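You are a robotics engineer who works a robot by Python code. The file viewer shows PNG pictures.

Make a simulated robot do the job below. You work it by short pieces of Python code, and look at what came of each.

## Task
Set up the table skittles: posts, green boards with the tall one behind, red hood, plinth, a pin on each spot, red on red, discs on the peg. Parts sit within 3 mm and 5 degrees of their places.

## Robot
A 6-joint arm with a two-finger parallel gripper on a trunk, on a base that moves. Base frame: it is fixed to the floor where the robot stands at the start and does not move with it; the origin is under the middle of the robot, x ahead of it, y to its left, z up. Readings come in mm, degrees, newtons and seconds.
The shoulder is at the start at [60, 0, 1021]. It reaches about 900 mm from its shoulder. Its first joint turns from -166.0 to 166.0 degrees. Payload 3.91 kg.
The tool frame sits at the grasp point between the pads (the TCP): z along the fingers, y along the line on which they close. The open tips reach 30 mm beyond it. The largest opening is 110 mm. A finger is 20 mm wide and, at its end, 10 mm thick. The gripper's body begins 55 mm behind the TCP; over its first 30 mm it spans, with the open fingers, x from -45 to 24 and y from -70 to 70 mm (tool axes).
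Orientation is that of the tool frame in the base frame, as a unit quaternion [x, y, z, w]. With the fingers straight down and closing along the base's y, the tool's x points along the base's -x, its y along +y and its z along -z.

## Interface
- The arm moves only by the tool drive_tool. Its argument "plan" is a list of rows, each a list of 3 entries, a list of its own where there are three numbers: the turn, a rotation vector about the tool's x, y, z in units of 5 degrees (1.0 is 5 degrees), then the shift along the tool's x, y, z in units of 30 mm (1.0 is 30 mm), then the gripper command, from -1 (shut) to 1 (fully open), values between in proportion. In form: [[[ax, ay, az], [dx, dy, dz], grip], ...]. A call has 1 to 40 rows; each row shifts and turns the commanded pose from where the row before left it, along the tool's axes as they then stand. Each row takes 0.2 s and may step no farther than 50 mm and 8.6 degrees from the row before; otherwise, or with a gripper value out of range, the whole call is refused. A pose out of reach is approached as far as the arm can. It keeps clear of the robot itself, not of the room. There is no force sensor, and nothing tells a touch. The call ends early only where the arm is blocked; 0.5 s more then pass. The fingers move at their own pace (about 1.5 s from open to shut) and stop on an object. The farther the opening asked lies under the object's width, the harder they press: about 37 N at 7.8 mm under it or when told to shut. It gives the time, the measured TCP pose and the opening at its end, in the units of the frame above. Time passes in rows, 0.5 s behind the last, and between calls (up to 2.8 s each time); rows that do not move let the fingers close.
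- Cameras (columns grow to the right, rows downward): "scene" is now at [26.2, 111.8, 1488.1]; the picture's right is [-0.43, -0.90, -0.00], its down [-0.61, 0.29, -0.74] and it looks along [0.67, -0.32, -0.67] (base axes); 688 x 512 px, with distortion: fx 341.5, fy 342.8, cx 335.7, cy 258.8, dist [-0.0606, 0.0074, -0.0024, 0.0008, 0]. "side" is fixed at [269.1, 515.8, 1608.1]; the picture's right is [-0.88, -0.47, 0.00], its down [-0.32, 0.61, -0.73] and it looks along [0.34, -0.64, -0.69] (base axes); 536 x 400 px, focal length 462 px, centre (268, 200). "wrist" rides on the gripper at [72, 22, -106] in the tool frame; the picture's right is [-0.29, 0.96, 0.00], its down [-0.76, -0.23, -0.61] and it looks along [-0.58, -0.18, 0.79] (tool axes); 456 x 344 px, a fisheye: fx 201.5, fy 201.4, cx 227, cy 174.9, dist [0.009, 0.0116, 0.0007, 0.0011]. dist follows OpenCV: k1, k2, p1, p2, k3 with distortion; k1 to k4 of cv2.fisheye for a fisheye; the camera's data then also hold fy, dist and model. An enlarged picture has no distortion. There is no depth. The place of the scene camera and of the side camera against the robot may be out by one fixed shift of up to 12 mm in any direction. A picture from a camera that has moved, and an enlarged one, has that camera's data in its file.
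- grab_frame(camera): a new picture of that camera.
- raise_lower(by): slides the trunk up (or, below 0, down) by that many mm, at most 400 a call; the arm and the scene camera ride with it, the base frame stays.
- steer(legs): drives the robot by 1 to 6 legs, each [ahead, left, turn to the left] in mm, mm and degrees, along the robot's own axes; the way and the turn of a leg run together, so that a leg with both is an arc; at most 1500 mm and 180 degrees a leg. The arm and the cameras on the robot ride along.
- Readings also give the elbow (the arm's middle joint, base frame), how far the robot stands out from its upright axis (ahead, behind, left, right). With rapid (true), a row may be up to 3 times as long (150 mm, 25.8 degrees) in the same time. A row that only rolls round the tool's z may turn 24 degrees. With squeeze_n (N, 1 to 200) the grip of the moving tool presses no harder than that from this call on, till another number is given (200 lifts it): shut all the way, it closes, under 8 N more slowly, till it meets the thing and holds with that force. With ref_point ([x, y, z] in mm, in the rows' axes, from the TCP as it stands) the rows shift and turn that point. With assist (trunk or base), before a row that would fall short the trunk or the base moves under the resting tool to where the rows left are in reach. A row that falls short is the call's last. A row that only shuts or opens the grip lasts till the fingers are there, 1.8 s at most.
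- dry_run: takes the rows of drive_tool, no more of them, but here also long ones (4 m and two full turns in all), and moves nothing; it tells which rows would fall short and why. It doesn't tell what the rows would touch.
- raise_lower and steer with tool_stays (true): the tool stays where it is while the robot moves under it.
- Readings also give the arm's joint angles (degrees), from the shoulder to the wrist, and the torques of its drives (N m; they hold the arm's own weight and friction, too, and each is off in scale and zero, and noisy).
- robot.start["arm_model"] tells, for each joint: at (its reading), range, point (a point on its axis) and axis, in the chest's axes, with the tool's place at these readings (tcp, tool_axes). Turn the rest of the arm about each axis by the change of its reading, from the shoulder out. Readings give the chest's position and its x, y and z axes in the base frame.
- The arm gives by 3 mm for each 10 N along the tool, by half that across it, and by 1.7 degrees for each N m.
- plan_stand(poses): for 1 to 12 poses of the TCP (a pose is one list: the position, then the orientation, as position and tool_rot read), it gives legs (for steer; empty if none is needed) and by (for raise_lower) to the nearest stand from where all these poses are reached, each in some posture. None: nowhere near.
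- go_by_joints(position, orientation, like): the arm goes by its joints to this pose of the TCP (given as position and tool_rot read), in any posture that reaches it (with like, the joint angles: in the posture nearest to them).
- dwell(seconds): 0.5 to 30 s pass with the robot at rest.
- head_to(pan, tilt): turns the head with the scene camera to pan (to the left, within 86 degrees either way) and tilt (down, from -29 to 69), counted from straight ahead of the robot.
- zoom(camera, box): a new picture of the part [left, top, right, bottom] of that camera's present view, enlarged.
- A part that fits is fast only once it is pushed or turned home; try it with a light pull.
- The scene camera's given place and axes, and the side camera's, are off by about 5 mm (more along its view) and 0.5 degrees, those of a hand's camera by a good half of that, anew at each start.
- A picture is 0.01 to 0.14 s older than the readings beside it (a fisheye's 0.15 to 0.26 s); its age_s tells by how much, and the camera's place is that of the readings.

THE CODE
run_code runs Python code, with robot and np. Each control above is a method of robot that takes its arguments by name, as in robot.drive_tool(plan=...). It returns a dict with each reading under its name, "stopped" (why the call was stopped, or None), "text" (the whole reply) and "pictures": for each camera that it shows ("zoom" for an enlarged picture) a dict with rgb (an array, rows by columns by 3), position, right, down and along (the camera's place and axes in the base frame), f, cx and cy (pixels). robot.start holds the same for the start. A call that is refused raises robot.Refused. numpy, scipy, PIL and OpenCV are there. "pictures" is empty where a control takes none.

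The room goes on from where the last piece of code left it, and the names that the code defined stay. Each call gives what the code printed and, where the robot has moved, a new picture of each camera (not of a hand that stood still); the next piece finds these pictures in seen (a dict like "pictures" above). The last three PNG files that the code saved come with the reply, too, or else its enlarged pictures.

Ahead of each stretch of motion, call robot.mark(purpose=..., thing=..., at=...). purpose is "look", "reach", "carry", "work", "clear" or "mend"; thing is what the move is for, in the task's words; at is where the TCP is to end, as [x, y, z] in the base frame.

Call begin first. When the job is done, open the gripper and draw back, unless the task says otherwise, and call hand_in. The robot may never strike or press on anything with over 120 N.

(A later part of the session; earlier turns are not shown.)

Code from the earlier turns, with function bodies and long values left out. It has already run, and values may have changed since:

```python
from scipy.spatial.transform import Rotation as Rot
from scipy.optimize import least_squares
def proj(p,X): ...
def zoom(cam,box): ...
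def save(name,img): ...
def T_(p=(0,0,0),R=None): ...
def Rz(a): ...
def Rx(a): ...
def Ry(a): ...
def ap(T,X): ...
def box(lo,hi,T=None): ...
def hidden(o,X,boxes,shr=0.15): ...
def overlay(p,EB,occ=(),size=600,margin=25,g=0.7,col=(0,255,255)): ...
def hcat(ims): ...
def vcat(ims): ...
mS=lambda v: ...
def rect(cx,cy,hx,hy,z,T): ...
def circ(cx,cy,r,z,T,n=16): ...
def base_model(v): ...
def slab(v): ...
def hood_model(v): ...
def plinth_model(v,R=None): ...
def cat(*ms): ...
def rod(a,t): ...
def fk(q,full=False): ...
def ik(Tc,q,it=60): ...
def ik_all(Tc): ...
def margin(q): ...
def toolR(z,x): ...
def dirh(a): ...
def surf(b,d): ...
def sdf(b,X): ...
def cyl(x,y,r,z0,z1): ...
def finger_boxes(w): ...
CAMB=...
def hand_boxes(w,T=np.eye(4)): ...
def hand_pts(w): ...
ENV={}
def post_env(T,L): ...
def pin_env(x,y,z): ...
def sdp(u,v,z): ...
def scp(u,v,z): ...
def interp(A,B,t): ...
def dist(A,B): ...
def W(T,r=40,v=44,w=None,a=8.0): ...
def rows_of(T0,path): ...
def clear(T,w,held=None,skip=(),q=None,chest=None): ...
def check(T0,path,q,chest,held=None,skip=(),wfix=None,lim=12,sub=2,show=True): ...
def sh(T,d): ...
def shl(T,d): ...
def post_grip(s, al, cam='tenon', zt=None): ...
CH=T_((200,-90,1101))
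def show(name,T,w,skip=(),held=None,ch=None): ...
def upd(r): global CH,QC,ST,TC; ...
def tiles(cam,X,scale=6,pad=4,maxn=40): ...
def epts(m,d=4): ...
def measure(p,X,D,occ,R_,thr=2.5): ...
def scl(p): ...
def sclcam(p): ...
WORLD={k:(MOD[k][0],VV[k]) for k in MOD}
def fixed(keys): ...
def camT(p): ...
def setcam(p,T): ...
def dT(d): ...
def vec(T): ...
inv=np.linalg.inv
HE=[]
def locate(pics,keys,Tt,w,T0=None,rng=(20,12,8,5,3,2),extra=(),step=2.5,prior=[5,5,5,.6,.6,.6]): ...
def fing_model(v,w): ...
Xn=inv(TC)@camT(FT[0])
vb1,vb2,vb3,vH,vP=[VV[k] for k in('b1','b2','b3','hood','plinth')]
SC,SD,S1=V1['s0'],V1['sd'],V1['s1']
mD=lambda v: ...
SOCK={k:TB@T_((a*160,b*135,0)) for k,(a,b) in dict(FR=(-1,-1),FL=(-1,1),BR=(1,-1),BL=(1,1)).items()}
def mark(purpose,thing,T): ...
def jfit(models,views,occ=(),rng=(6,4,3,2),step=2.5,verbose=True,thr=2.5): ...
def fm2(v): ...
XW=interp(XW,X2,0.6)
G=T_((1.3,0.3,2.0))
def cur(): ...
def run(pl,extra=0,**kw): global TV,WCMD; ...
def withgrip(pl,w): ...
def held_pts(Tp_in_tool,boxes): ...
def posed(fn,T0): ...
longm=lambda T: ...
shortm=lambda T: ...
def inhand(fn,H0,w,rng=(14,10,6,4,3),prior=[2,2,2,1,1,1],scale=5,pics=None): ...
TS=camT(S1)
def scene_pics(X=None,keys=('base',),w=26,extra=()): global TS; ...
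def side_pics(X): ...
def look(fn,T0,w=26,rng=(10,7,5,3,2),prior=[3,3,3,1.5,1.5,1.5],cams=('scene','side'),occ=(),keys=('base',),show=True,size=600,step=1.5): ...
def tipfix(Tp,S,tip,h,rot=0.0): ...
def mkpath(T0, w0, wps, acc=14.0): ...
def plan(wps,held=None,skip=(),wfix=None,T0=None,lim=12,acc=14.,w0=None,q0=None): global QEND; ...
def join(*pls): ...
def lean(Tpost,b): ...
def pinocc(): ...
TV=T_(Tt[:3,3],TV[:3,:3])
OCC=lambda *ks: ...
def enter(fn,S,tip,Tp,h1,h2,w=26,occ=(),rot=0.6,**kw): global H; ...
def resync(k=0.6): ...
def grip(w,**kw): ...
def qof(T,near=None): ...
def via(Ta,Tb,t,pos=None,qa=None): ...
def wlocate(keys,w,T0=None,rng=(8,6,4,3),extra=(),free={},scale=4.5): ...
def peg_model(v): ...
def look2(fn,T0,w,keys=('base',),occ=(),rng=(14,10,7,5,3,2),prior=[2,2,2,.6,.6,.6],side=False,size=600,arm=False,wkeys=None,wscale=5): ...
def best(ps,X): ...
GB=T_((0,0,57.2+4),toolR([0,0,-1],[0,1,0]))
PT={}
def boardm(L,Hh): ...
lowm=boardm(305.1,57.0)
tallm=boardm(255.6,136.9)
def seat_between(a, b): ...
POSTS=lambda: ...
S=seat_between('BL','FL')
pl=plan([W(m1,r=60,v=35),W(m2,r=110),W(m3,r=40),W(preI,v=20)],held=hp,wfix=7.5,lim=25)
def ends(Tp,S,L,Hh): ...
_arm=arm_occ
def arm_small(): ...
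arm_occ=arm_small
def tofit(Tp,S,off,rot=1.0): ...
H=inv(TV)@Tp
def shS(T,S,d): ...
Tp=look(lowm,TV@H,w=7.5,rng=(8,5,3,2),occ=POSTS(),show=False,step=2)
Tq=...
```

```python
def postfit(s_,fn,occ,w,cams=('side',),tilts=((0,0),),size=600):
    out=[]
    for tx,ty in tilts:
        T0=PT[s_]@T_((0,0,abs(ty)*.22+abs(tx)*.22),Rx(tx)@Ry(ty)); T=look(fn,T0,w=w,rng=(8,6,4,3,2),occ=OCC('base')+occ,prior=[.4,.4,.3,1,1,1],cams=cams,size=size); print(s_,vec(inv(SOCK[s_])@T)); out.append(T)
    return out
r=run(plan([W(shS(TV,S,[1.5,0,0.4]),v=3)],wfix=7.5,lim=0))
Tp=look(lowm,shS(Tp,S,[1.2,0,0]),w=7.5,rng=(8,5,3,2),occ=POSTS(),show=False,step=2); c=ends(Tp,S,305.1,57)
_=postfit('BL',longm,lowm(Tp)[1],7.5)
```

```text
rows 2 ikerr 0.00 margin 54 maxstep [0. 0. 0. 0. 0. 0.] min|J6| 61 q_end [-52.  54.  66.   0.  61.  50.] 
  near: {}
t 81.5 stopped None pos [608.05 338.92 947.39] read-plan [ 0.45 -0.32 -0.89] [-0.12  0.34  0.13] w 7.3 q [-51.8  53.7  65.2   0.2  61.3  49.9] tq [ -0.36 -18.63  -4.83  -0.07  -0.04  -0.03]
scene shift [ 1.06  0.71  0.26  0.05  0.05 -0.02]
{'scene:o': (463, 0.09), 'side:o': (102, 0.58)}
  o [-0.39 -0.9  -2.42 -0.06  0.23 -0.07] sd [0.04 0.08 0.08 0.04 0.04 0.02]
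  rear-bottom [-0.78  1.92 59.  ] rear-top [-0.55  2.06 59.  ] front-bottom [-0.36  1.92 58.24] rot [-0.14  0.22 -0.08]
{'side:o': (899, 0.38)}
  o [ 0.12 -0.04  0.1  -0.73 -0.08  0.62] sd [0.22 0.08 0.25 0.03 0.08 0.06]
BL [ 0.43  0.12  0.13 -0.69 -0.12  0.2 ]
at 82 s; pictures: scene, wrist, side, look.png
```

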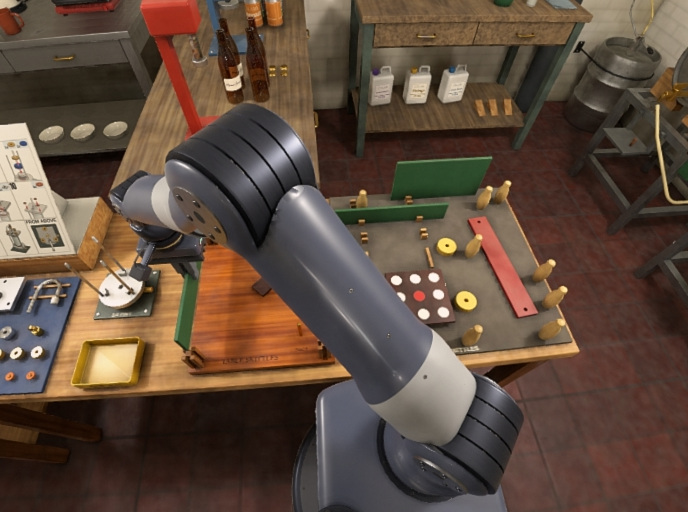

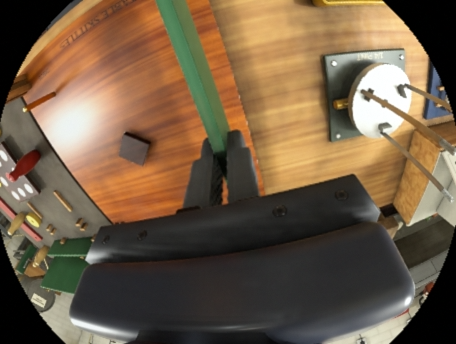

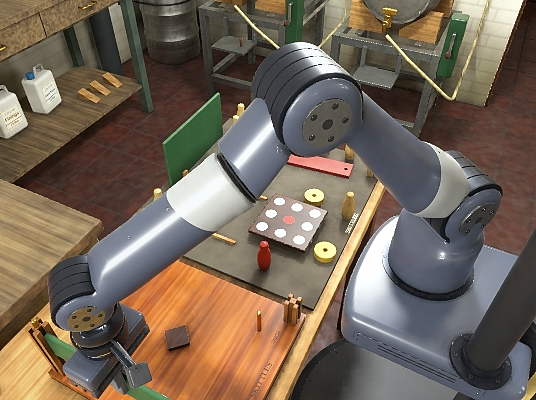

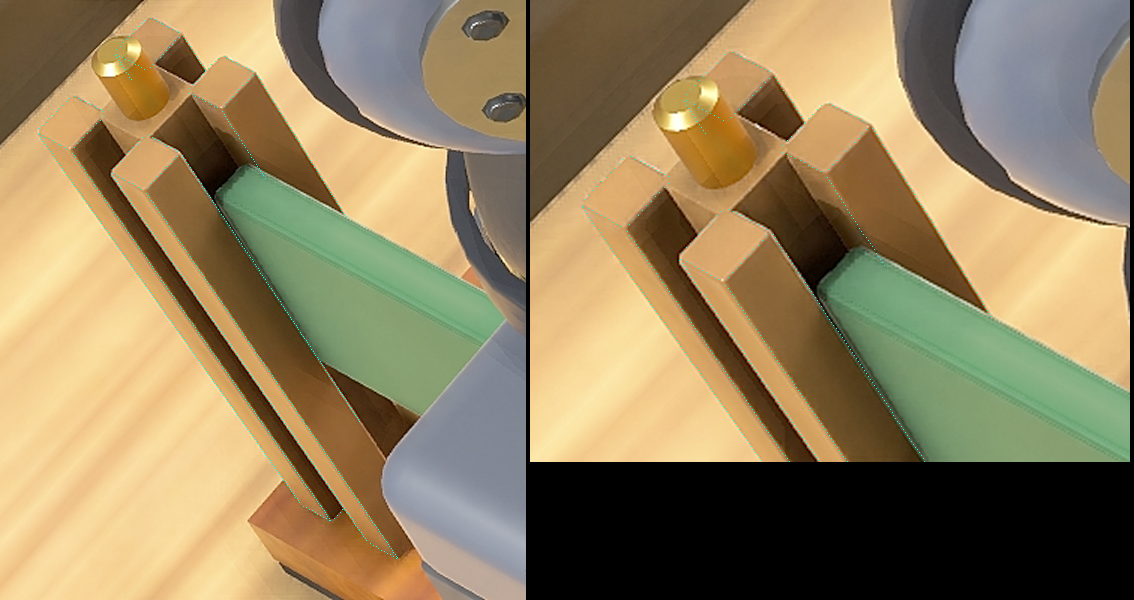

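```python
REG=['base','plinth','hood','b2','b3']
def scene_pics(X=None,keys=None,w=26,extra=()):
    global TS
    keys=REG; oc=hand_boxes(w+6,TV)+_arm()+[(b[0],b[1]+1.5) for b in list(extra)]+pinocc()+POSTS()
    Xr=epts(cat(*[WORLD[k][0](WORLD[k][1]) for k in keys]),8); Xr=Xr[~hidden(TS[:3,3],Xr,oc)]
    ps=tiles('scene',Xr if X is None else np.vstack([Xr,X]),scale=5.5)
    _,d=jfit(fixed(keys),{'s':([dict(setcam(p,TS0),w=.3) for p in ps],[.8,.8,.5,.08,.08,.08])},oc,rng=(6,4,3,2),verbose=False)
    TS=TS0@dT(d['s']); print('scene vs ref',d['s'])
    return [setcam(p,TS) for p in ps]
TS0=camT(S1); print(vec(inv(TS0)@TS))
Tp=look(lowm,shS(Tp,S,[1,0,3]),w=7.5,rng=(8,5,3,2),occ=POSTS(),show=False,step=2); c=ends(Tp,S,305.1,57)
Tt,ps,_=wlocate(['base','plinth'],7.5,extra=POSTS()+lowm(Tp)[1]); print('by wrist'); ends(Tt@H,S,305.1,57)
uv=proj(setcam(seen['scene'],TS),ap(S,[0,152,60]))[0]; z=zoom('scene',[uv[0]-40,uv[1]-30,uv[0]+40,uv[1]+30]); 
save('a.png',overlay(setcam(z,TS),cat(lowm(Tp),shortm(PT['FL'])),size=700))
```

```text
[ 1.78  0.4   1.27  0.04  0.06 -0.09]
scene vs ref [-0.55 -0.22  0.24 -0.01 -0.06 -0.05]
{'scene:o': (518, 0.15), 'side:o': (86, 0.29)}
  o [ 1.01  2.21  3.19  0.02 -0.33  0.01] sd [0.03 0.07 0.07 0.04 0.04 0.01]
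  rear-bottom [ 1.26  4.13 65.13] rear-top [ 1.15  4.25 65.13] front-bottom [ 1.64  4.13 64.47] rot [-0.12 -0.11 -0.07]
{'w:base': (1173, 0.19), 'w:plinth': (536, 0.69)}
  cam w [-0.44  2.06 -0.22  0.4   0.09 -0.43] sd [0.07 0.16 0.08 0.02 0.01 0.01]
tool by wrist cam - plan [ 0.93 -0.67  0.39] [-0.08  0.44  0.39]
by wrist
  rear-bottom [ 2.7   3.07 63.59] rear-top [ 2.63  2.69 63.59] front-bottom [ 0.77  3.05 65.59] rot [ 0.38 -0.07  0.36]
at 82 s; pictures: a.png
```

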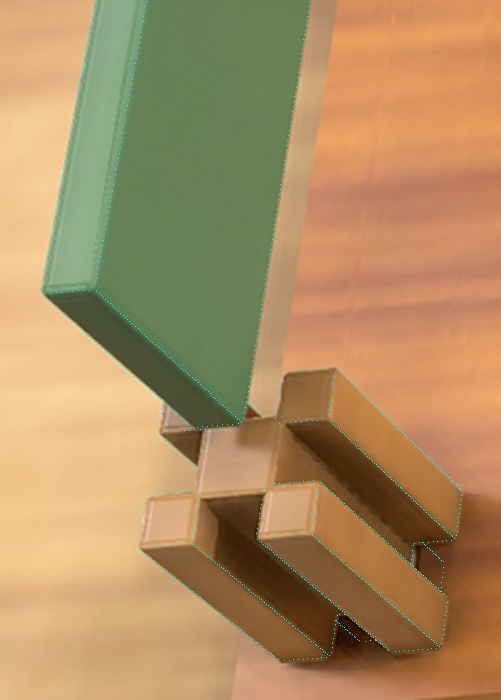

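```python
H=inv(TV)@Tp; mark('carry','green board',S@inv(H))
r=run(plan([W(tofit(Tp,S,(0.1,0,62.5),0),v=3,r=.5),W(tofit(Tp,S,(0.1,0,55),0),v=3)],wfix=7.5,lim=0))
Tp=look(lowm,TV@H,w=7.5,rng=(8,5,3,2),occ=POSTS(),show=False,step=2); c=ends(Tp,S,305.1,57)
z=zoom('scene',[uv[0]-40,uv[1]-30,uv[0]+40,uv[1]+30]); z2=zoom('side',[10,300,100,370])
save('a.png',hcat([overlay(setcam(z,TS),cat(lowm(Tp),shortm(PT['FL'])),size=500),overlay(setcam(z2,camT(SD)),cat(lowm(Tp),longm(PT['BL'])),size=600)]))
```

```text
rows 7 ikerr 0.01 margin 54 maxstep [0. 0. 0. 0. 1. 0.] min|J6| 60 q_end [-51.  55.  65.   0.  60.  49.] 
  near: {}
t 83.2 stopped None pos [612.22 337.7  937.58] read-plan [-1.02 -1.    0.72] [-0.01  0.34  0.13] w 7.3 q [-51.4  54.8  65.1   0.3  60.3  49.3] tq [  0.31 -18.15  -5.35   0.04   0.01  -0.07]
scene vs ref [-0.55 -0.16  0.13  0.   -0.06 -0.04]
{'scene:o': (511, 0.12), 'side:o': (79, 0.14)}
  o [-0.31 -0.23  0.08  0.03 -0.04  0.07] sd [0.03 0.07 0.07 0.04 0.04 0.01]
  rear-bottom [-0.21 -0.23 55.32] rear-top [-0.35 -0.14 55.32] front-bottom [-0.21 -0.23 54.84] rot [-0.09 -0.14  0.  ]
at 83 s; pictures: scene, wrist, side, a.png
```

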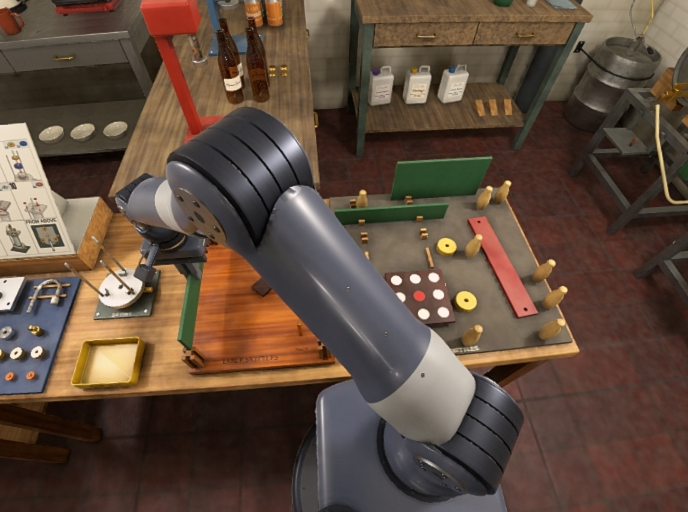

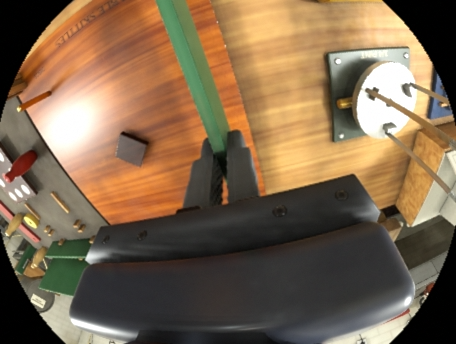

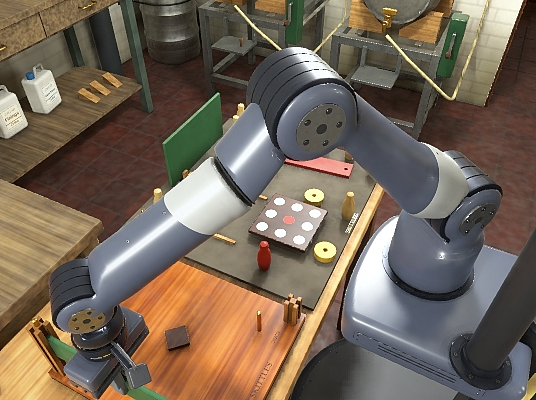

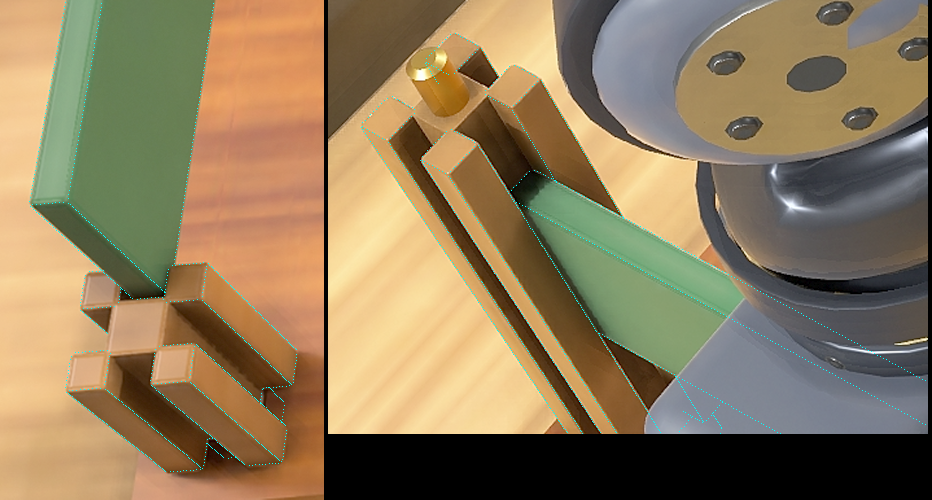

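```python
H=inv(TV)@Tp
r=run(plan([W(tofit(Tp,S,(0,0,6),0),v=16,r=3),W(tofit(Tp,S,(0,0,-0.8),0),v=5)],wfix=7.5,lim=0))
Tp=look(lowm,S,w=7.5,rng=(8,5,3,2),occ=POSTS()+OCC('base'),show=False,step=2); c=ends(Tp,S,305.1,57)
Tb2=look(lowm,T_(vb2[:3],Rz(vb2[3])),w=7.5,rng=(8,5,3,2),occ=POSTS()+OCC('racks','pin1'),prior=[1,1,.2,.05,.5,.5],step=2,size=500); print(Tb2[:3,3],vb2[:3])
```

```text
rows 6 ikerr 0.03 margin 55 maxstep [0. 2. 0. 0. 2. 0.] min|J6| 54 q_end [-51.  60.  66.   0.  54.  49.] 
  near: {}
t 84.6 stopped None pos [611.99 337.9  881.7 ] read-plan [0.11 0.5  1.9 ] [-0.12  0.34  0.13] w 7.3 q [-51.5  60.3  65.2   0.2  54.7  49.4] tq [  0.11 -16.33  -4.16   0.54  -0.25  -0.15]
scene vs ref [-0.56  0.02  0.09  0.01 -0.05 -0.05]
{'scene:o': (423, 0.16), 'side:o': (53, 0.28)}
  o [0.22 0.36 0.9  0.   0.09 0.07] sd [0.11 0.28 0.33 0.11 0.05 0.06]
  rear-bottom [0.41 0.36 0.9 ] rear-top [0.5  0.35 0.9 ] front-bottom [0.02 0.36 0.91] rot [0.   0.09 0.07]
scene vs ref [-0.46  0.01  0.27  0.01 -0.05 -0.06]
{'scene:o': (579, 0.11)}
  o [-0.14  0.11 -0.01  0.    0.06 -0.03] sd [0.17 0.13 0.2  0.05 0.07 0.05]
[ 825.06 -131.12  811.3 ] [ 825.2  -131.23  811.31]
at 85 s; pictures: scene, wrist, side
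```

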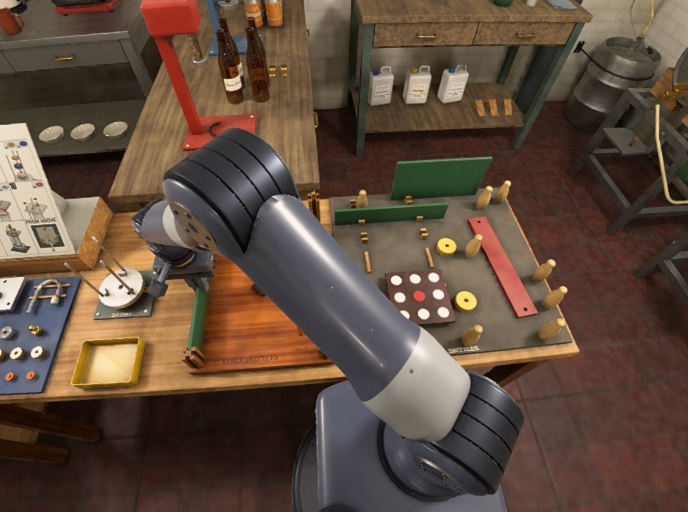

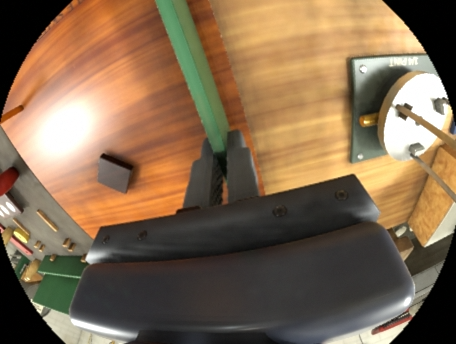

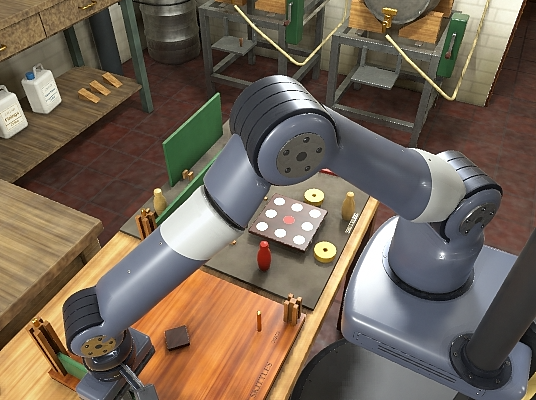

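```python
ENV['b1']=lowm(S)[1]; SL=S.copy(); WORLD['b1']=(slab,np.r_[S[:3,3],np.degrees(np.arctan2(S[1,0],S[0,0])),vb1[4:]])
mark('clear','green board',sh(TV,[0,0,60])); r=grip(26); resync(.4)
g2=Tb2@GB; g2[:3,:3]=Rz(vb2[3])@GB[:3,:3]; mark('reach','green board',g2)
T1=sh(TV,[0,0,130]); T2=sh(g2,[0,0,150])
pl=plan([W(T1,r=90),W(T2,r=90),W(g2,v=24)],lim=30); r=run(withgrip(pl,0))
REG=['base','plinth','hood','b3']
Tt,ps,_=wlocate(['b3','plinth','base'],7.5,extra=POSTS()+OCC('b2','racks'))
ENV.pop('b2',None); TV[:3,3]=Tt[:3,3]; H=inv(TV)@Tb2; H[1,3]=0; hp=held_pts(H,lowm(np.eye(4))[1])
S=seat_between('BR','FR'); dest=S@inv(H); preI=S@T_((0,10,67))@inv(H); T0=cur()
m1=sh(T0,[0,0,125]); m2=interp(T0,dest,.55); m2[:3,3]=[620,-130,1000]; m3=S@T_((0,35,100))@inv(H)
pl=plan([W(m1,r=45,v=35),W(m2,r=90),W(m3,r=35),W(preI,v=18)],held=hp,wfix=7.5,lim=25)
```

```text
t 85.2 stopped None pos [611.99 337.9  881.7 ] read-plan [ 0.41 -0.8   0.6 ] [-0.23  0.34  0.13] w 26.4 q [-51.4  60.5  65.1   0.2  54.6  49.4] tq [  0.43 -18.74  -3.91   0.01  -0.17  -0.09]
rows 22 ikerr 0.01 margin 48 maxstep [5. 4. 3. 0. 4. 3.] min|J6| 54 q_end [ 4. 62. 64.  0. 54. 85.] 
  near: {('fing', 'b1'): (8.9, 0), ('fing', 'postD'): (19.8, 10), ('fing', 'b2'): (9.2, 19), ('body', 'b3'): (18.0, 20)}
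t 91.1 stopped None pos [ 825.12 -131.13  872.5 ] read-plan [-1.72  0.93 -1.  ] [-0.16  0.16  0.11] w 7.2 q [ 3.2 61.8 64.5 -0.1 53.7 84.9] tq [  0.2  -18.6   -4.18  -0.04  -0.03   0.03]
{'w:plinth': (953, 0.56), 'w:b3': (86, 0.33)}
  cam w [-1.53 -1.06 -1.35 -0.2   0.65 -0.41] sd [0.17 0.14 0.09 0.04 0.03 0.02]
tool by wrist cam - plan [-0.8   1.83  0.07] [-0.26 -0.2   0.73]
rows 18 ikerr 0.02 margin 43 maxstep [6. 5. 8. 0. 4. 8.] min|J6| 43 q_end [-26.  33. 104.   0.  43.  24.] 
  near: {('body', 'b3'): (18.7, 0), ('held', 'table'): (9.2, 0), ('held', 'mat'): (3.5, 0), ('held', 'pin1'): (22.2, 0), ('held', 'racks'): (1.2, 0), ('held', 'postD'): (4.8, 17), ('held', 'postB'): (7.4, 17)}
at 91 s; pictures: scene, wrist, side, 593_zoom.png, 594_zoom.png, 595_zoom.png
```

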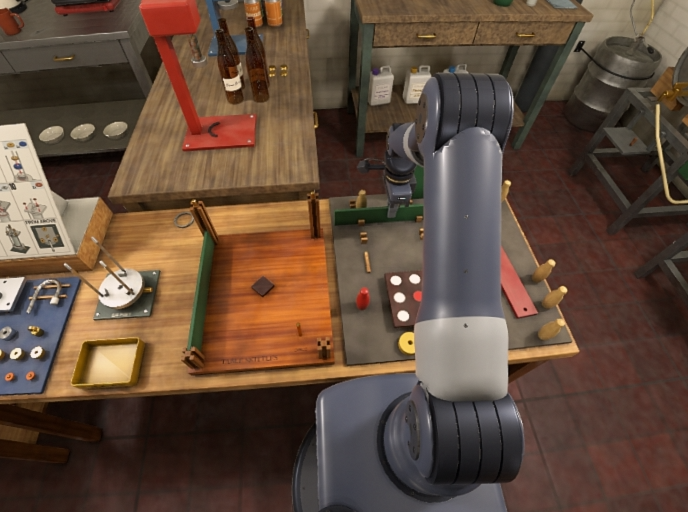

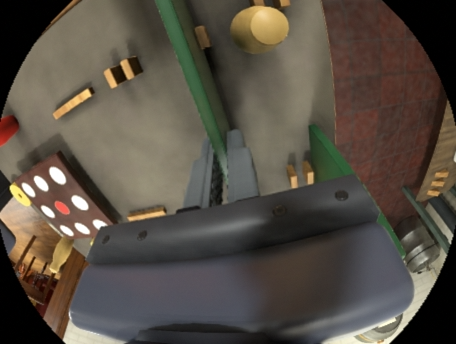

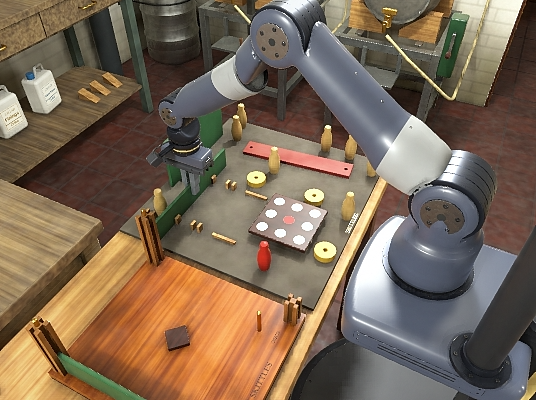

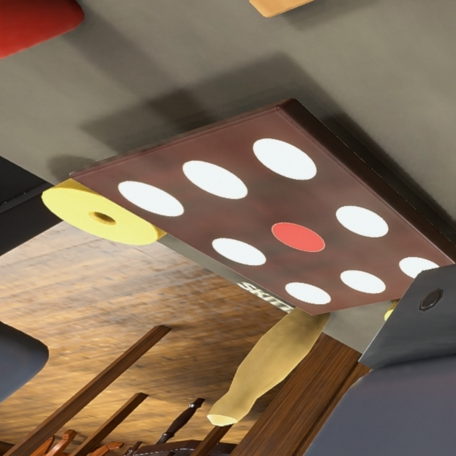

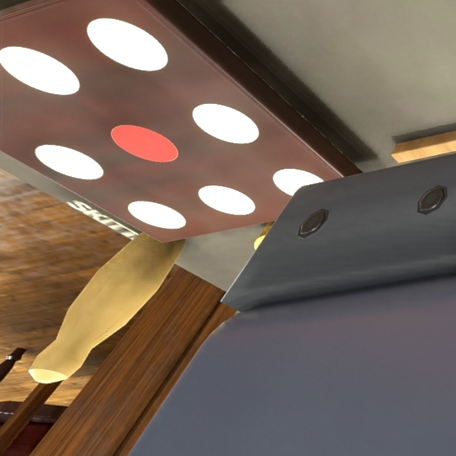

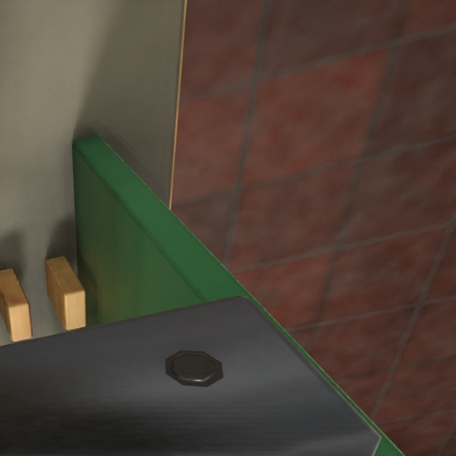

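```python
preI=S@T_((0,12,68))@inv(H); mark('carry','green board',dest)
pl=plan([W(m1,r=45,v=35),W(m2,r=90),W(m3,r=35),W(preI,v=18)],held=hp,wfix=7.5,lim=0); r=run(pl)
Tp=look(lowm,TV@H,w=7.5,rng=(14,10,7,5,3,2),occ=POSTS(),size=600,step=2); c=ends(Tp,S,305.1,57)
```

```text
rows 18 ikerr 0.02 margin 43 maxstep [6. 5. 8. 0. 4. 8.] min|J6| 43 q_end [-26.  33. 104.   0.  43.  24.] 
  near: {}
t 95.1 stopped None pos [606.78  66.79 952.29] read-plan [-1.08 -3.09  0.11] [ 0.16  0.24 -0.04] w 7.2 q [-25.3  32.7 104.5   0.3  43.   23.4] tq [  0.14 -12.25  -3.5   -0.22  -0.06   0.09]
scene vs ref [-0.8  -0.02  0.67 -0.01  0.   -0.03]
{'scene:o': (323, 0.37), 'side:o': (503, 0.09)}
  o [-3.59  1.57  0.88  0.24  0.07 -0.06] sd [0.04 0.04 0.06 0.03 0.04 0.02]
  rear-bottom [-3.76 13.57 68.24] rear-top [-3.69 13.33 68.24] front-bottom [-3.43 13.57 69.51] rot [ 0.24  0.07 -0.06]
at 95 s; pictures: scene, wrist, side, look.png
```

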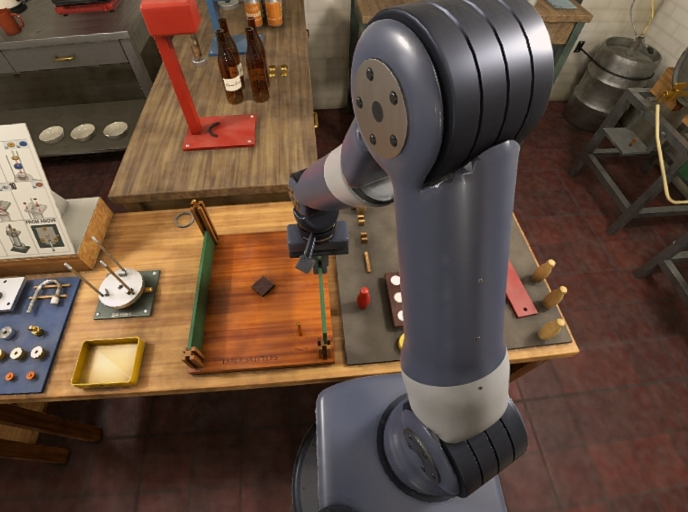

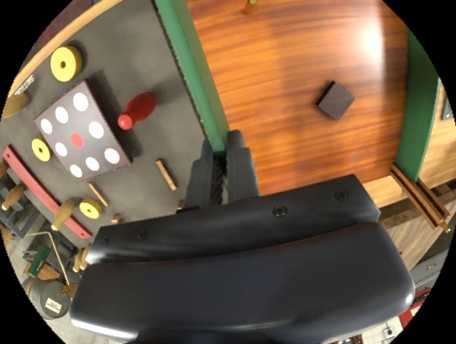

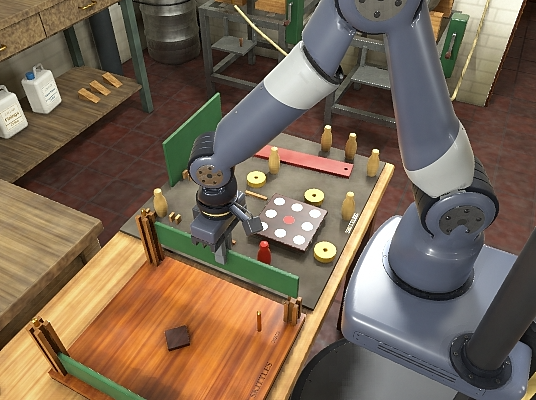

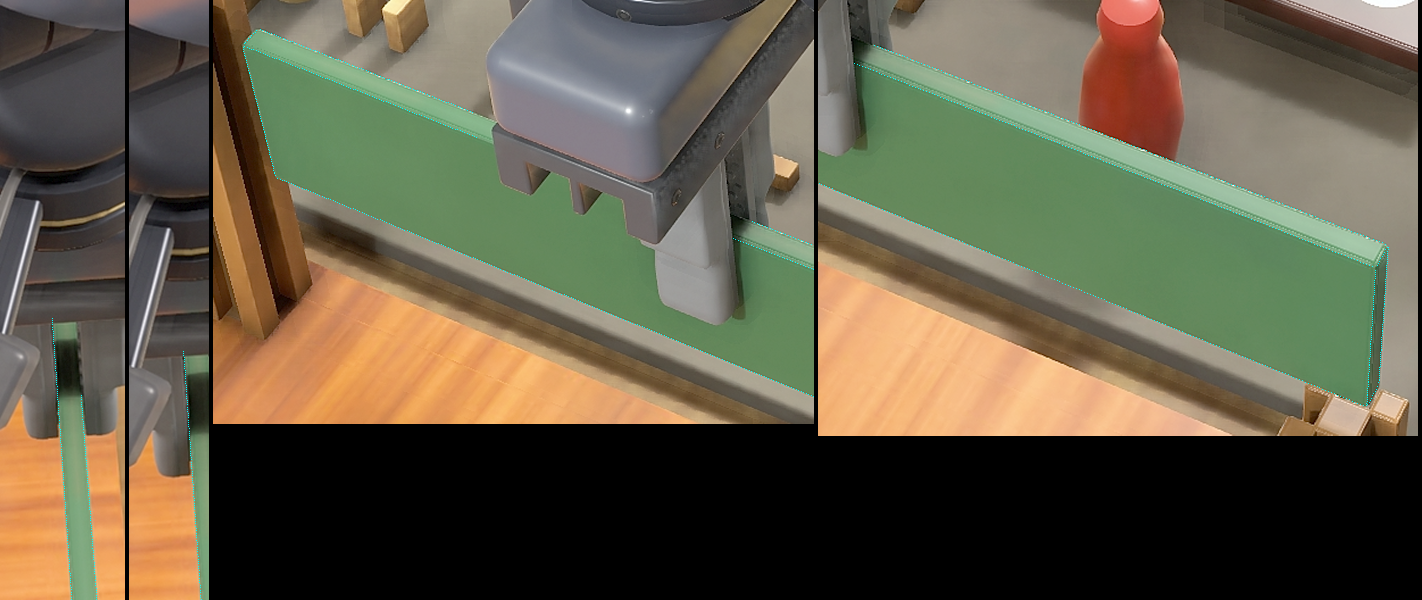

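```python
H=inv(TV)@Tp
r=run(plan([W(tofit(Tp,S,(0,7.2,66),0.0),v=4)],wfix=7.5,lim=0))
Tp=look(lowm,TV@H,w=7.5,rng=(7,5,3,2),occ=POSTS(),show=False,step=2); c=ends(Tp,S,305.1,57); H=inv(TV)@Tp
if abs(c[:2,0]).max()<1.2:
    lat=-(c[0,0]+c[1,0])/2+ (inv(S)@Tp)[0,3]
    r=run(plan([W(tofit(Tp,S,(lat,6.3,65),0),v=3,r=.3),W(tofit(Tp,S,(lat,0,63),0),v=3)],wfix=7.5,lim=0))
    Tp=look(lowm,TV@H,w=7.5,rng=(7,5,3,2),occ=POSTS(),show=False,step=2); c=ends(Tp,S,305.1,57)
    _=postfit('BR',longm,lowm(Tp)[1],7.5,size=500)
```

```text
rows 4 ikerr 0.04 margin 48 maxstep [0. 1. 1. 0. 0. 0.] min|J6| 43 q_end [-26.  34. 103.   0.  43.  24.] 
  near: {}
t 96.3 stopped None pos [613.03  70.59 949.41] read-plan [ 0.57 -1.29  1.19] [-0.07  0.35 -0.04] w 7.2 q [-25.5  34.  102.7   0.2  43.5  23.7] tq [ -0.73 -12.3   -3.49   0.01   0.    -0.03]
scene vs ref [-0.76 -0.06  0.59 -0.    0.   -0.03]
{'scene:o': (444, 0.4), 'side:o': (503, 0.15)}
  o [ 1.12 -1.72  0.25  0.11 -0.09 -0.13] sd [0.03 0.04 0.05 0.03 0.03 0.02]
  rear-bottom [ 0.6   5.48 65.31] rear-top [ 0.58  5.14 65.31] front-bottom [ 1.64  5.48 67.17] rot [ 0.35 -0.02 -0.19]
rows 4 ikerr 0.02 margin 49 maxstep [0. 0. 0. 0. 1. 0.] min|J6| 43 q_end [-25.  35. 102.   0.  43.  23.] 
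  near: {}
t 97.3 stopped None pos [618.53  70.17 946.17] read-plan [ 2.47 -1.57  0.13] [-0.07  0.35 -0.04] w 7.2 q [-25.2  35.1 101.8   0.2  43.2  23.3] tq [ -0.64 -12.05  -3.84  -0.16  -0.01   0.03]
scene vs ref [-0.81  0.01  0.63 -0.    0.   -0.02]
{'scene:o': (602, 0.36), 'side:o': (469, 0.12)}
  o [ 0.33  0.14 -0.91  0.11  0.03 -0.05] sd [0.04 0.05 0.06 0.03 0.03 0.02]
  rear-bottom [ 0.2   0.15 60.88] rear-top [ 0.21 -0.3  60.88] front-bottom [ 1.51  0.14 63.3 ] rot [ 0.46  0.01 -0.25]
{'side:o': (1063, 0.21)}
  o [ 0.13 -0.12 -0.13 -0.07 -0.03 -0.06] sd [0.16 0.15 0.24 0.04 0.04 0.09]
BR [ 0.23  0.1  -0.12 -0.11 -0.09  0.12]
at 97 s; pictures: scene, wrist, side, look.png
```

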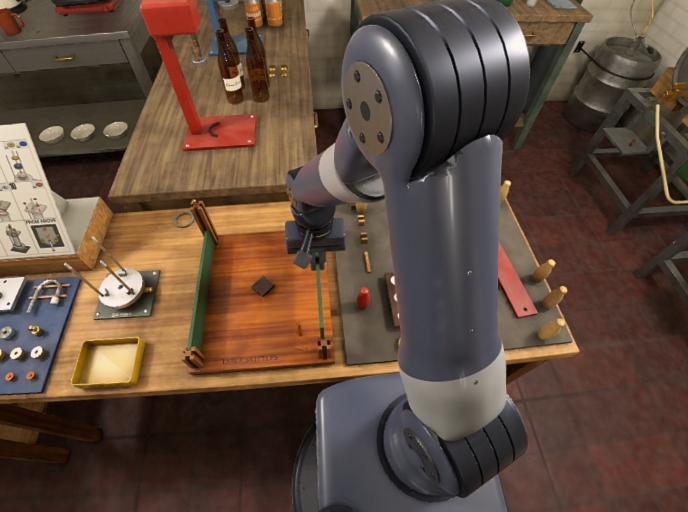

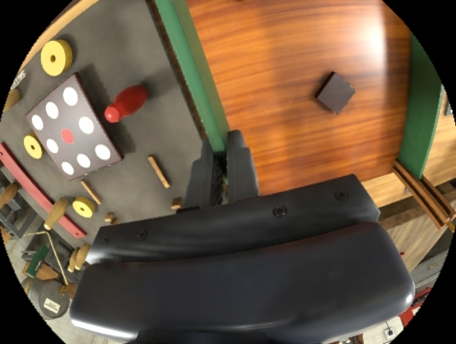

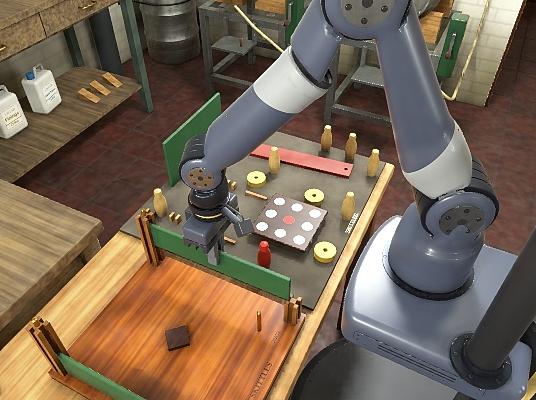

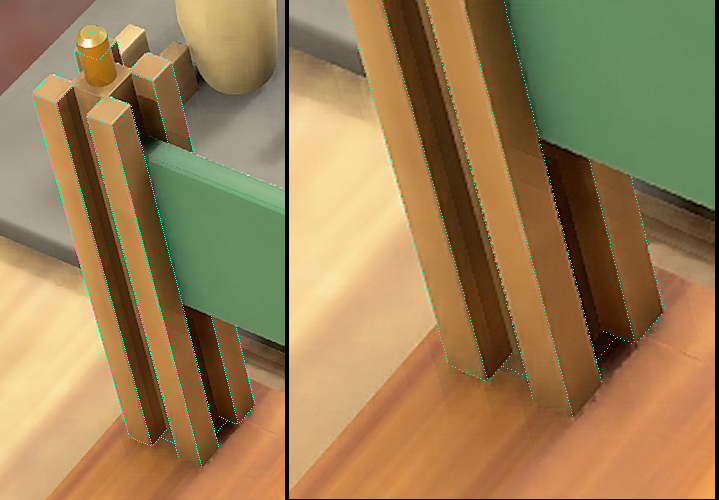

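```python
H=inv(TV)@Tp
r=run(plan([W(tofit(Tp,S,(-0.3,0,62),0.8),v=2,r=.3),W(tofit(Tp,S,(-0.3,0,55),0.8),v=3)],wfix=7.5,lim=0))
Tp=look(lowm,TV@H,w=7.5,rng=(7,5,3,2),occ=POSTS(),show=False,step=2); c=ends(Tp,S,305.1,57)
z=zoom('side',[255,270,335,335]); save('a.png',overlay(setcam(z,camT(SD)),cat(lowm(Tp),shortm(PT['FR'])),size=500))
if c[2,2]<57.3 and abs(c[2,0])<1.0:
    H=inv(TV)@Tp
    r=run(plan([W(tofit(Tp,S,(0,0,6),0.3),v=16,r=3),W(tofit(Tp,S,(0,0,-0.8),0.3),v=5)],wfix=7.5,lim=0))
    Tp=look(lowm,S,w=7.5,rng=(8,5,3,2),occ=POSTS()+OCC('base'),show=False,step=2); c=ends(Tp,S,305.1,57)
```

```text
rows 5 ikerr 0.01 margin 49 maxstep [0. 0. 1. 0. 1. 0.] min|J6| 41 q_end [-25.  36. 103.  -0.  41.  23.] 
  near: {}
t 98.5 stopped None pos [618.32  69.   939.06] read-plan [ 0.78 -2.5   0.84] [-0.19  0.14  0.1 ] w 7.2 q [-25.2  35.8 102.4  -0.1  41.6  23.1] tq [ -0.29 -11.85  -3.47  -0.18  -0.11  -0.02]
scene vs ref [-0.77 -0.09  0.62 -0.01  0.   -0.03]
{'scene:o': (321, 0.39), 'side:o': (470, 0.11)}
  o [-0.12  0.22  0.19 -0.1   0.08  0.27] sd [0.06 0.06 0.07 0.04 0.04 0.03]
  rear-bottom [ 0.16  0.22 55.22] rear-top [ 0.25  0.23 55.22] front-bottom [-0.99  0.22 55.16] rot [-0.01  0.08  0.22]
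rows 6 ikerr 0.04 margin 49 maxstep [0. 2. 0. 0. 2. 0.] min|J6| 33 q_end [-25.  44. 103.  -0.  33.  23.] 
  near: {}
t 100.0 stopped None pos [618.53  69.39 883.07] read-plan [-0.03 -2.49  1.13] [-0.1   0.25  0.05] w 7.2 q [-25.1  43.6 103.   -0.1  33.2  23.1] tq [ -0.47 -13.61  -2.07  -0.4   -0.11  -0.02]
scene vs ref [-0.2  -0.03  0.08  0.01 -0.05 -0.04]
{'scene:o': (215, 0.7), 'side:o': (252, 0.07)}
  o [-0.85 -0.39 -0.2  -0.01 -0.04  0.15] sd [0.55 0.19 0.11 0.07 0.55 0.05]
  rear-bottom [-0.45 -0.39 -0.18] rear-top [-0.49 -0.38 -0.18] front-bottom [-1.25 -0.39 -0.21] rot [-0.01 -0.04  0.15]
at 100 s; pictures: scene, wrist, side, a.png
```

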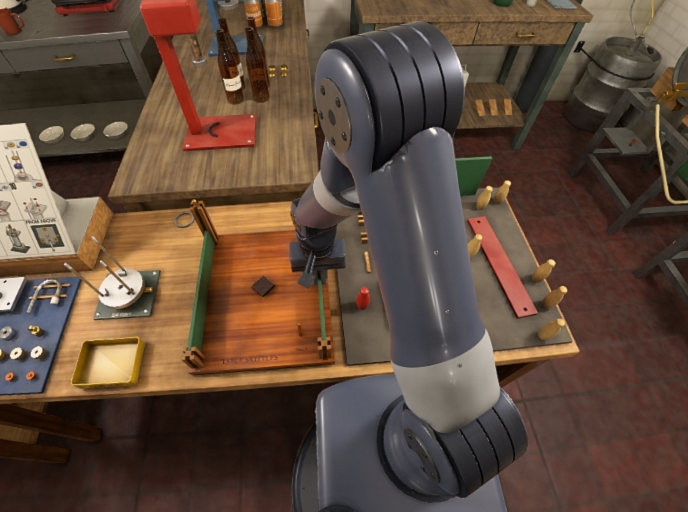

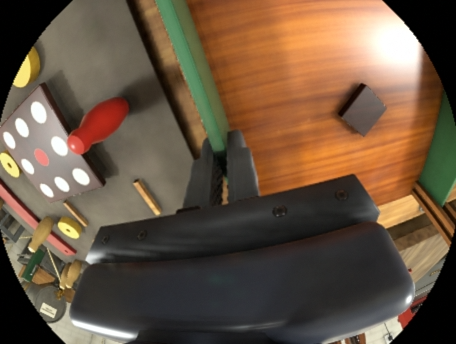

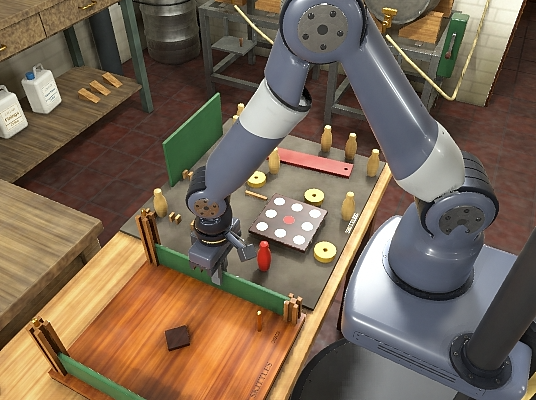

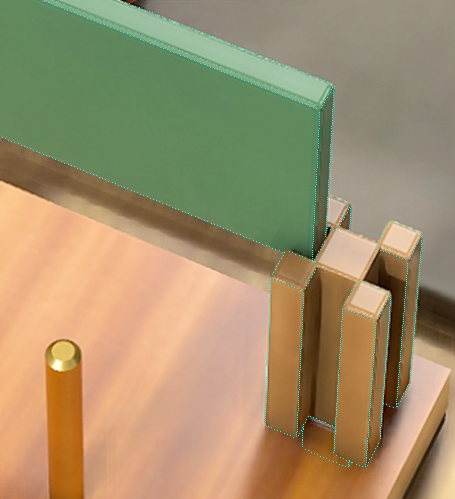

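```python
ENV['b2']=lowm(S)[1]; SR=S.copy(); WORLD['b2']=(slab,np.r_[S[:3,3],np.degrees(np.arctan2(S[1,0],S[0,0])),vb2[4:]])
mark('clear','green board',sh(TV,[0,0,60])); r=grip(30); TV[:3,3]+=[0.3,-1.8,0]
Tb3=T_(vb3[:3],Rz(vb3[3])); GT=T_((0,0,137.1+2),toolR([0,0,-1],[0,1,0])); g3=Tb3@GT; mark('reach','tall green board',g3)
T1=sh(TV,[0,0,125]); T2=sh(g3,[0,0,85]); pre3=sh(g3,[0,0,38])
pl=plan([W(T1,r=80),W(T2,r=40),W(pre3,v=22)],lim=30); r=run(pl)
Tt,ps,_=wlocate(['b3','plinth'],30,extra=POSTS()+OCC('racks'),rng=(12,8,6,4,3))
for s_ in('BL','BR'): PT[s_]=postfit(s_,longm,OCC('b1','b2'),30,cams=('scene','side'),size=300)[0]
```

```text
t 100.7 stopped None pos [618.53  69.39 883.07] read-plan [ 0.37 -1.39  1.03] [-0.22  0.25  0.05] w 30.3 q [-25.2  43.8 102.8  -0.2  33.3  23.3] tq [  0.01 -13.34  -1.97   0.    -0.03  -0.09]
rows 18 ikerr 0.01 margin 20 maxstep [ 5.  6. 12.  0.  7.  5.] min|J6| 33 q_end [15. 71. 23.  0. 86. 73.] 
  near: {('fing', 'b2'): (10.9, 0), ('fing', 'b3'): (15.2, 17)}
t 104.8 stopped None pos [ 909.27 -273.06  988.77] read-plan [ 1.43 -0.84 -0.17] [ 0.16  0.33 -0.11] w 30.3 q [15.2 71.7 21.9  0.1 86.8 72.7] tq [  0.09 -21.67  -6.13   0.02  -0.05  -0.04]
{'w:b3': (990, 0.4), 'w:plinth': (1486, 0.42)}
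  cam w [ 1.79 -0.11 -0.84  0.04 -0.33 -0.52] sd [0.05 0.14 0.11 0.03 0.01 0.01]
tool by wrist cam - plan [ 2.   -0.11  0.46] [0.19 0.55 0.21]
scene vs ref [-0.19 -0.21  0.34  0.02 -0.02  0.01]
{'scene:o': (1383, 0.33), 'side:o': (1088, 0.38)}
  o [-0.43  0.21  0.63 -0.   -0.06  0.36] sd [0.04 0.02 0.05 0.01 0.03 0.05]
BL [-0.12  0.37  0.66  0.04 -0.11 -0.06]
scene vs ref [-0.16 -0.23  0.34  0.01 -0.02  0.01]
{'scene:o': (812, 0.44), 'side:o': (1062, 0.26)}
  o [-0.06  0.07  0.03 -0.02  0.01  0.1 ] sd [0.05 0.04 0.06 0.02 0.03 0.08]
BR [ 0.03  0.29  0.04 -0.05 -0.06  0.28]
at 105 s; pictures: scene, wrist, side, look.png
```

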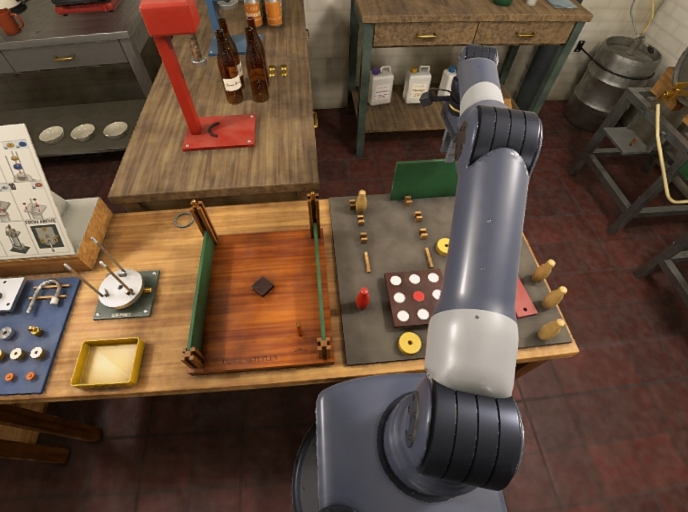

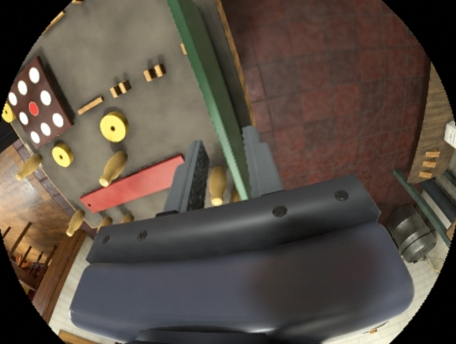

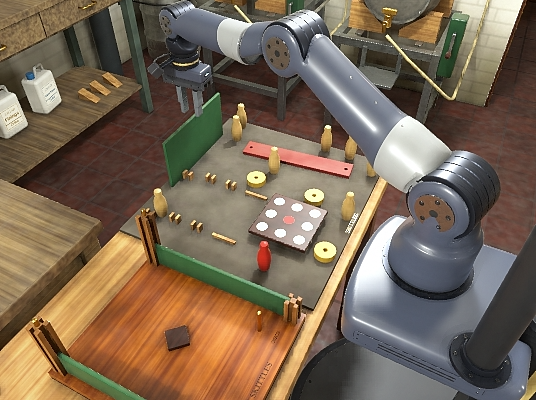

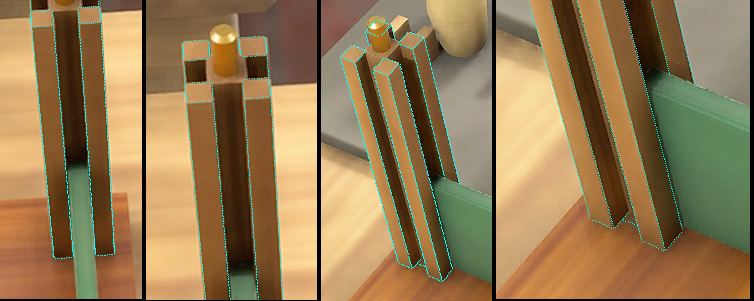

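```python
he=[h for i,h in enumerate(HE) if i!=1]
def hres(v): return np.concatenate([vec(inv(T_((700,0,900))@dT(v[:6])@T_((-700,0,-900))@h[0]@dT(v[6:]))@h[2])/[.8,.8,.8,.15,.15,.15] for h in he]+[v[3:6]/.05])
s=least_squares(hres,np.zeros(12),loss='soft_l1'); print('G',s.x[:6],'D',s.x[6:],'rms',np.sqrt(np.mean(s.fun**2)))
X0=np.mean([vec(inv(Xn)@inv(h[1])@h[0]) for h in HE],0); XN=Xn@dT(X0); XH=XN@dT(s.x[6:]); print(XN[:3,3],XH[:3,3],XW[:3,3],vec(inv(XW)@XH))
TV[:3,3]+=[1.7,-0.4,0.2]
pl=plan([W(g3,v=16)],lim=0); r=run(withgrip(pl,0))
ENV.pop('b3',None); REG=['base','plinth','hood','b1','b2']; H=inv(TV)@Tb3; H[1,3]=0; hp=held_pts(H,tallm(np.eye(4))[1])
PT['BL']=look(longm,SOCK['BL'],w=8,rng=(4,3,2),occ=OCC('base','b1'),show=False,prior=[.6,.6,.02,.05,.05,1])
S=seat_between('BR','BL'); dest=S@inv(H); preI=sh(dest,[0,0,148]); T0=cur()
m1=sh(T0,[-3,0,95]); m2=sh(dest,[10,-230,200]); m3=sh(dest,[0,0,195])
mark('carry','tall green board',dest)
pl=plan([W(m1,r=45,v=30),W(m2,r=120),W(m3,r=25),W(preI,v=18)],held=hp,wfix=7.5,lim=25)
```

```text
G [ 1.62  1.21 -0.02 -0.02  0.02 -0.04] D [ 0.79 -0.02 -0.17 -0.45  0.16  0.06] rms 0.702038900360946
[  71.88   21.99 -106.7 ] [  71.77   22.78 -106.83] [  71.36   23.43 -104.62] [-0.73  1.2  -1.87  0.07  0.27 -0.31]
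rows 4 ikerr 0.05 margin 20 maxstep [0. 1. 2. 0. 2. 0.] min|J6| 81 q_end [15. 73. 26.  0. 81. 73.] 
  near: {}
t 107.5 stopped None pos [ 909.27 -273.06  950.77] read-plan [-1.07  1.76  0.03] [ 0.25 -0.24 -0.11] w 7.7 q [15.1 72.5 26.8  0.3 80.5 72.7] tq [ -0.74 -19.82  -5.2    0.4    0.17  -0.03]
scene vs ref [-0.24 -0.16  0.02  0.02 -0.02 -0.04]
{'scene:o': (1299, 0.38), 'side:o': (1077, 0.48)}
  o [-0.68  0.52  0.05  0.06  0.08 -0.05] sd [0.04 0.02 0.02 0.01 0.03 0.05]
rows 19 ikerr 0.02 margin 21 maxstep [5. 6. 8. 0. 3. 5.] min|J6| 80 q_end [-31.  50.  42.  -0.  88. 119.] 
  near: {('held', 'table'): (9.6, 0), ('held', 'mat'): (3.9, 0), ('held', 'racks'): (2.9, 1), ('held', 'postC'): (3.1, 18), ('held', 'postD'): (3.6, 18)}
at 107 s; pictures: scene, wrist, side, 689_zoom.png, 691_zoom.png, 692_zoom.png
```

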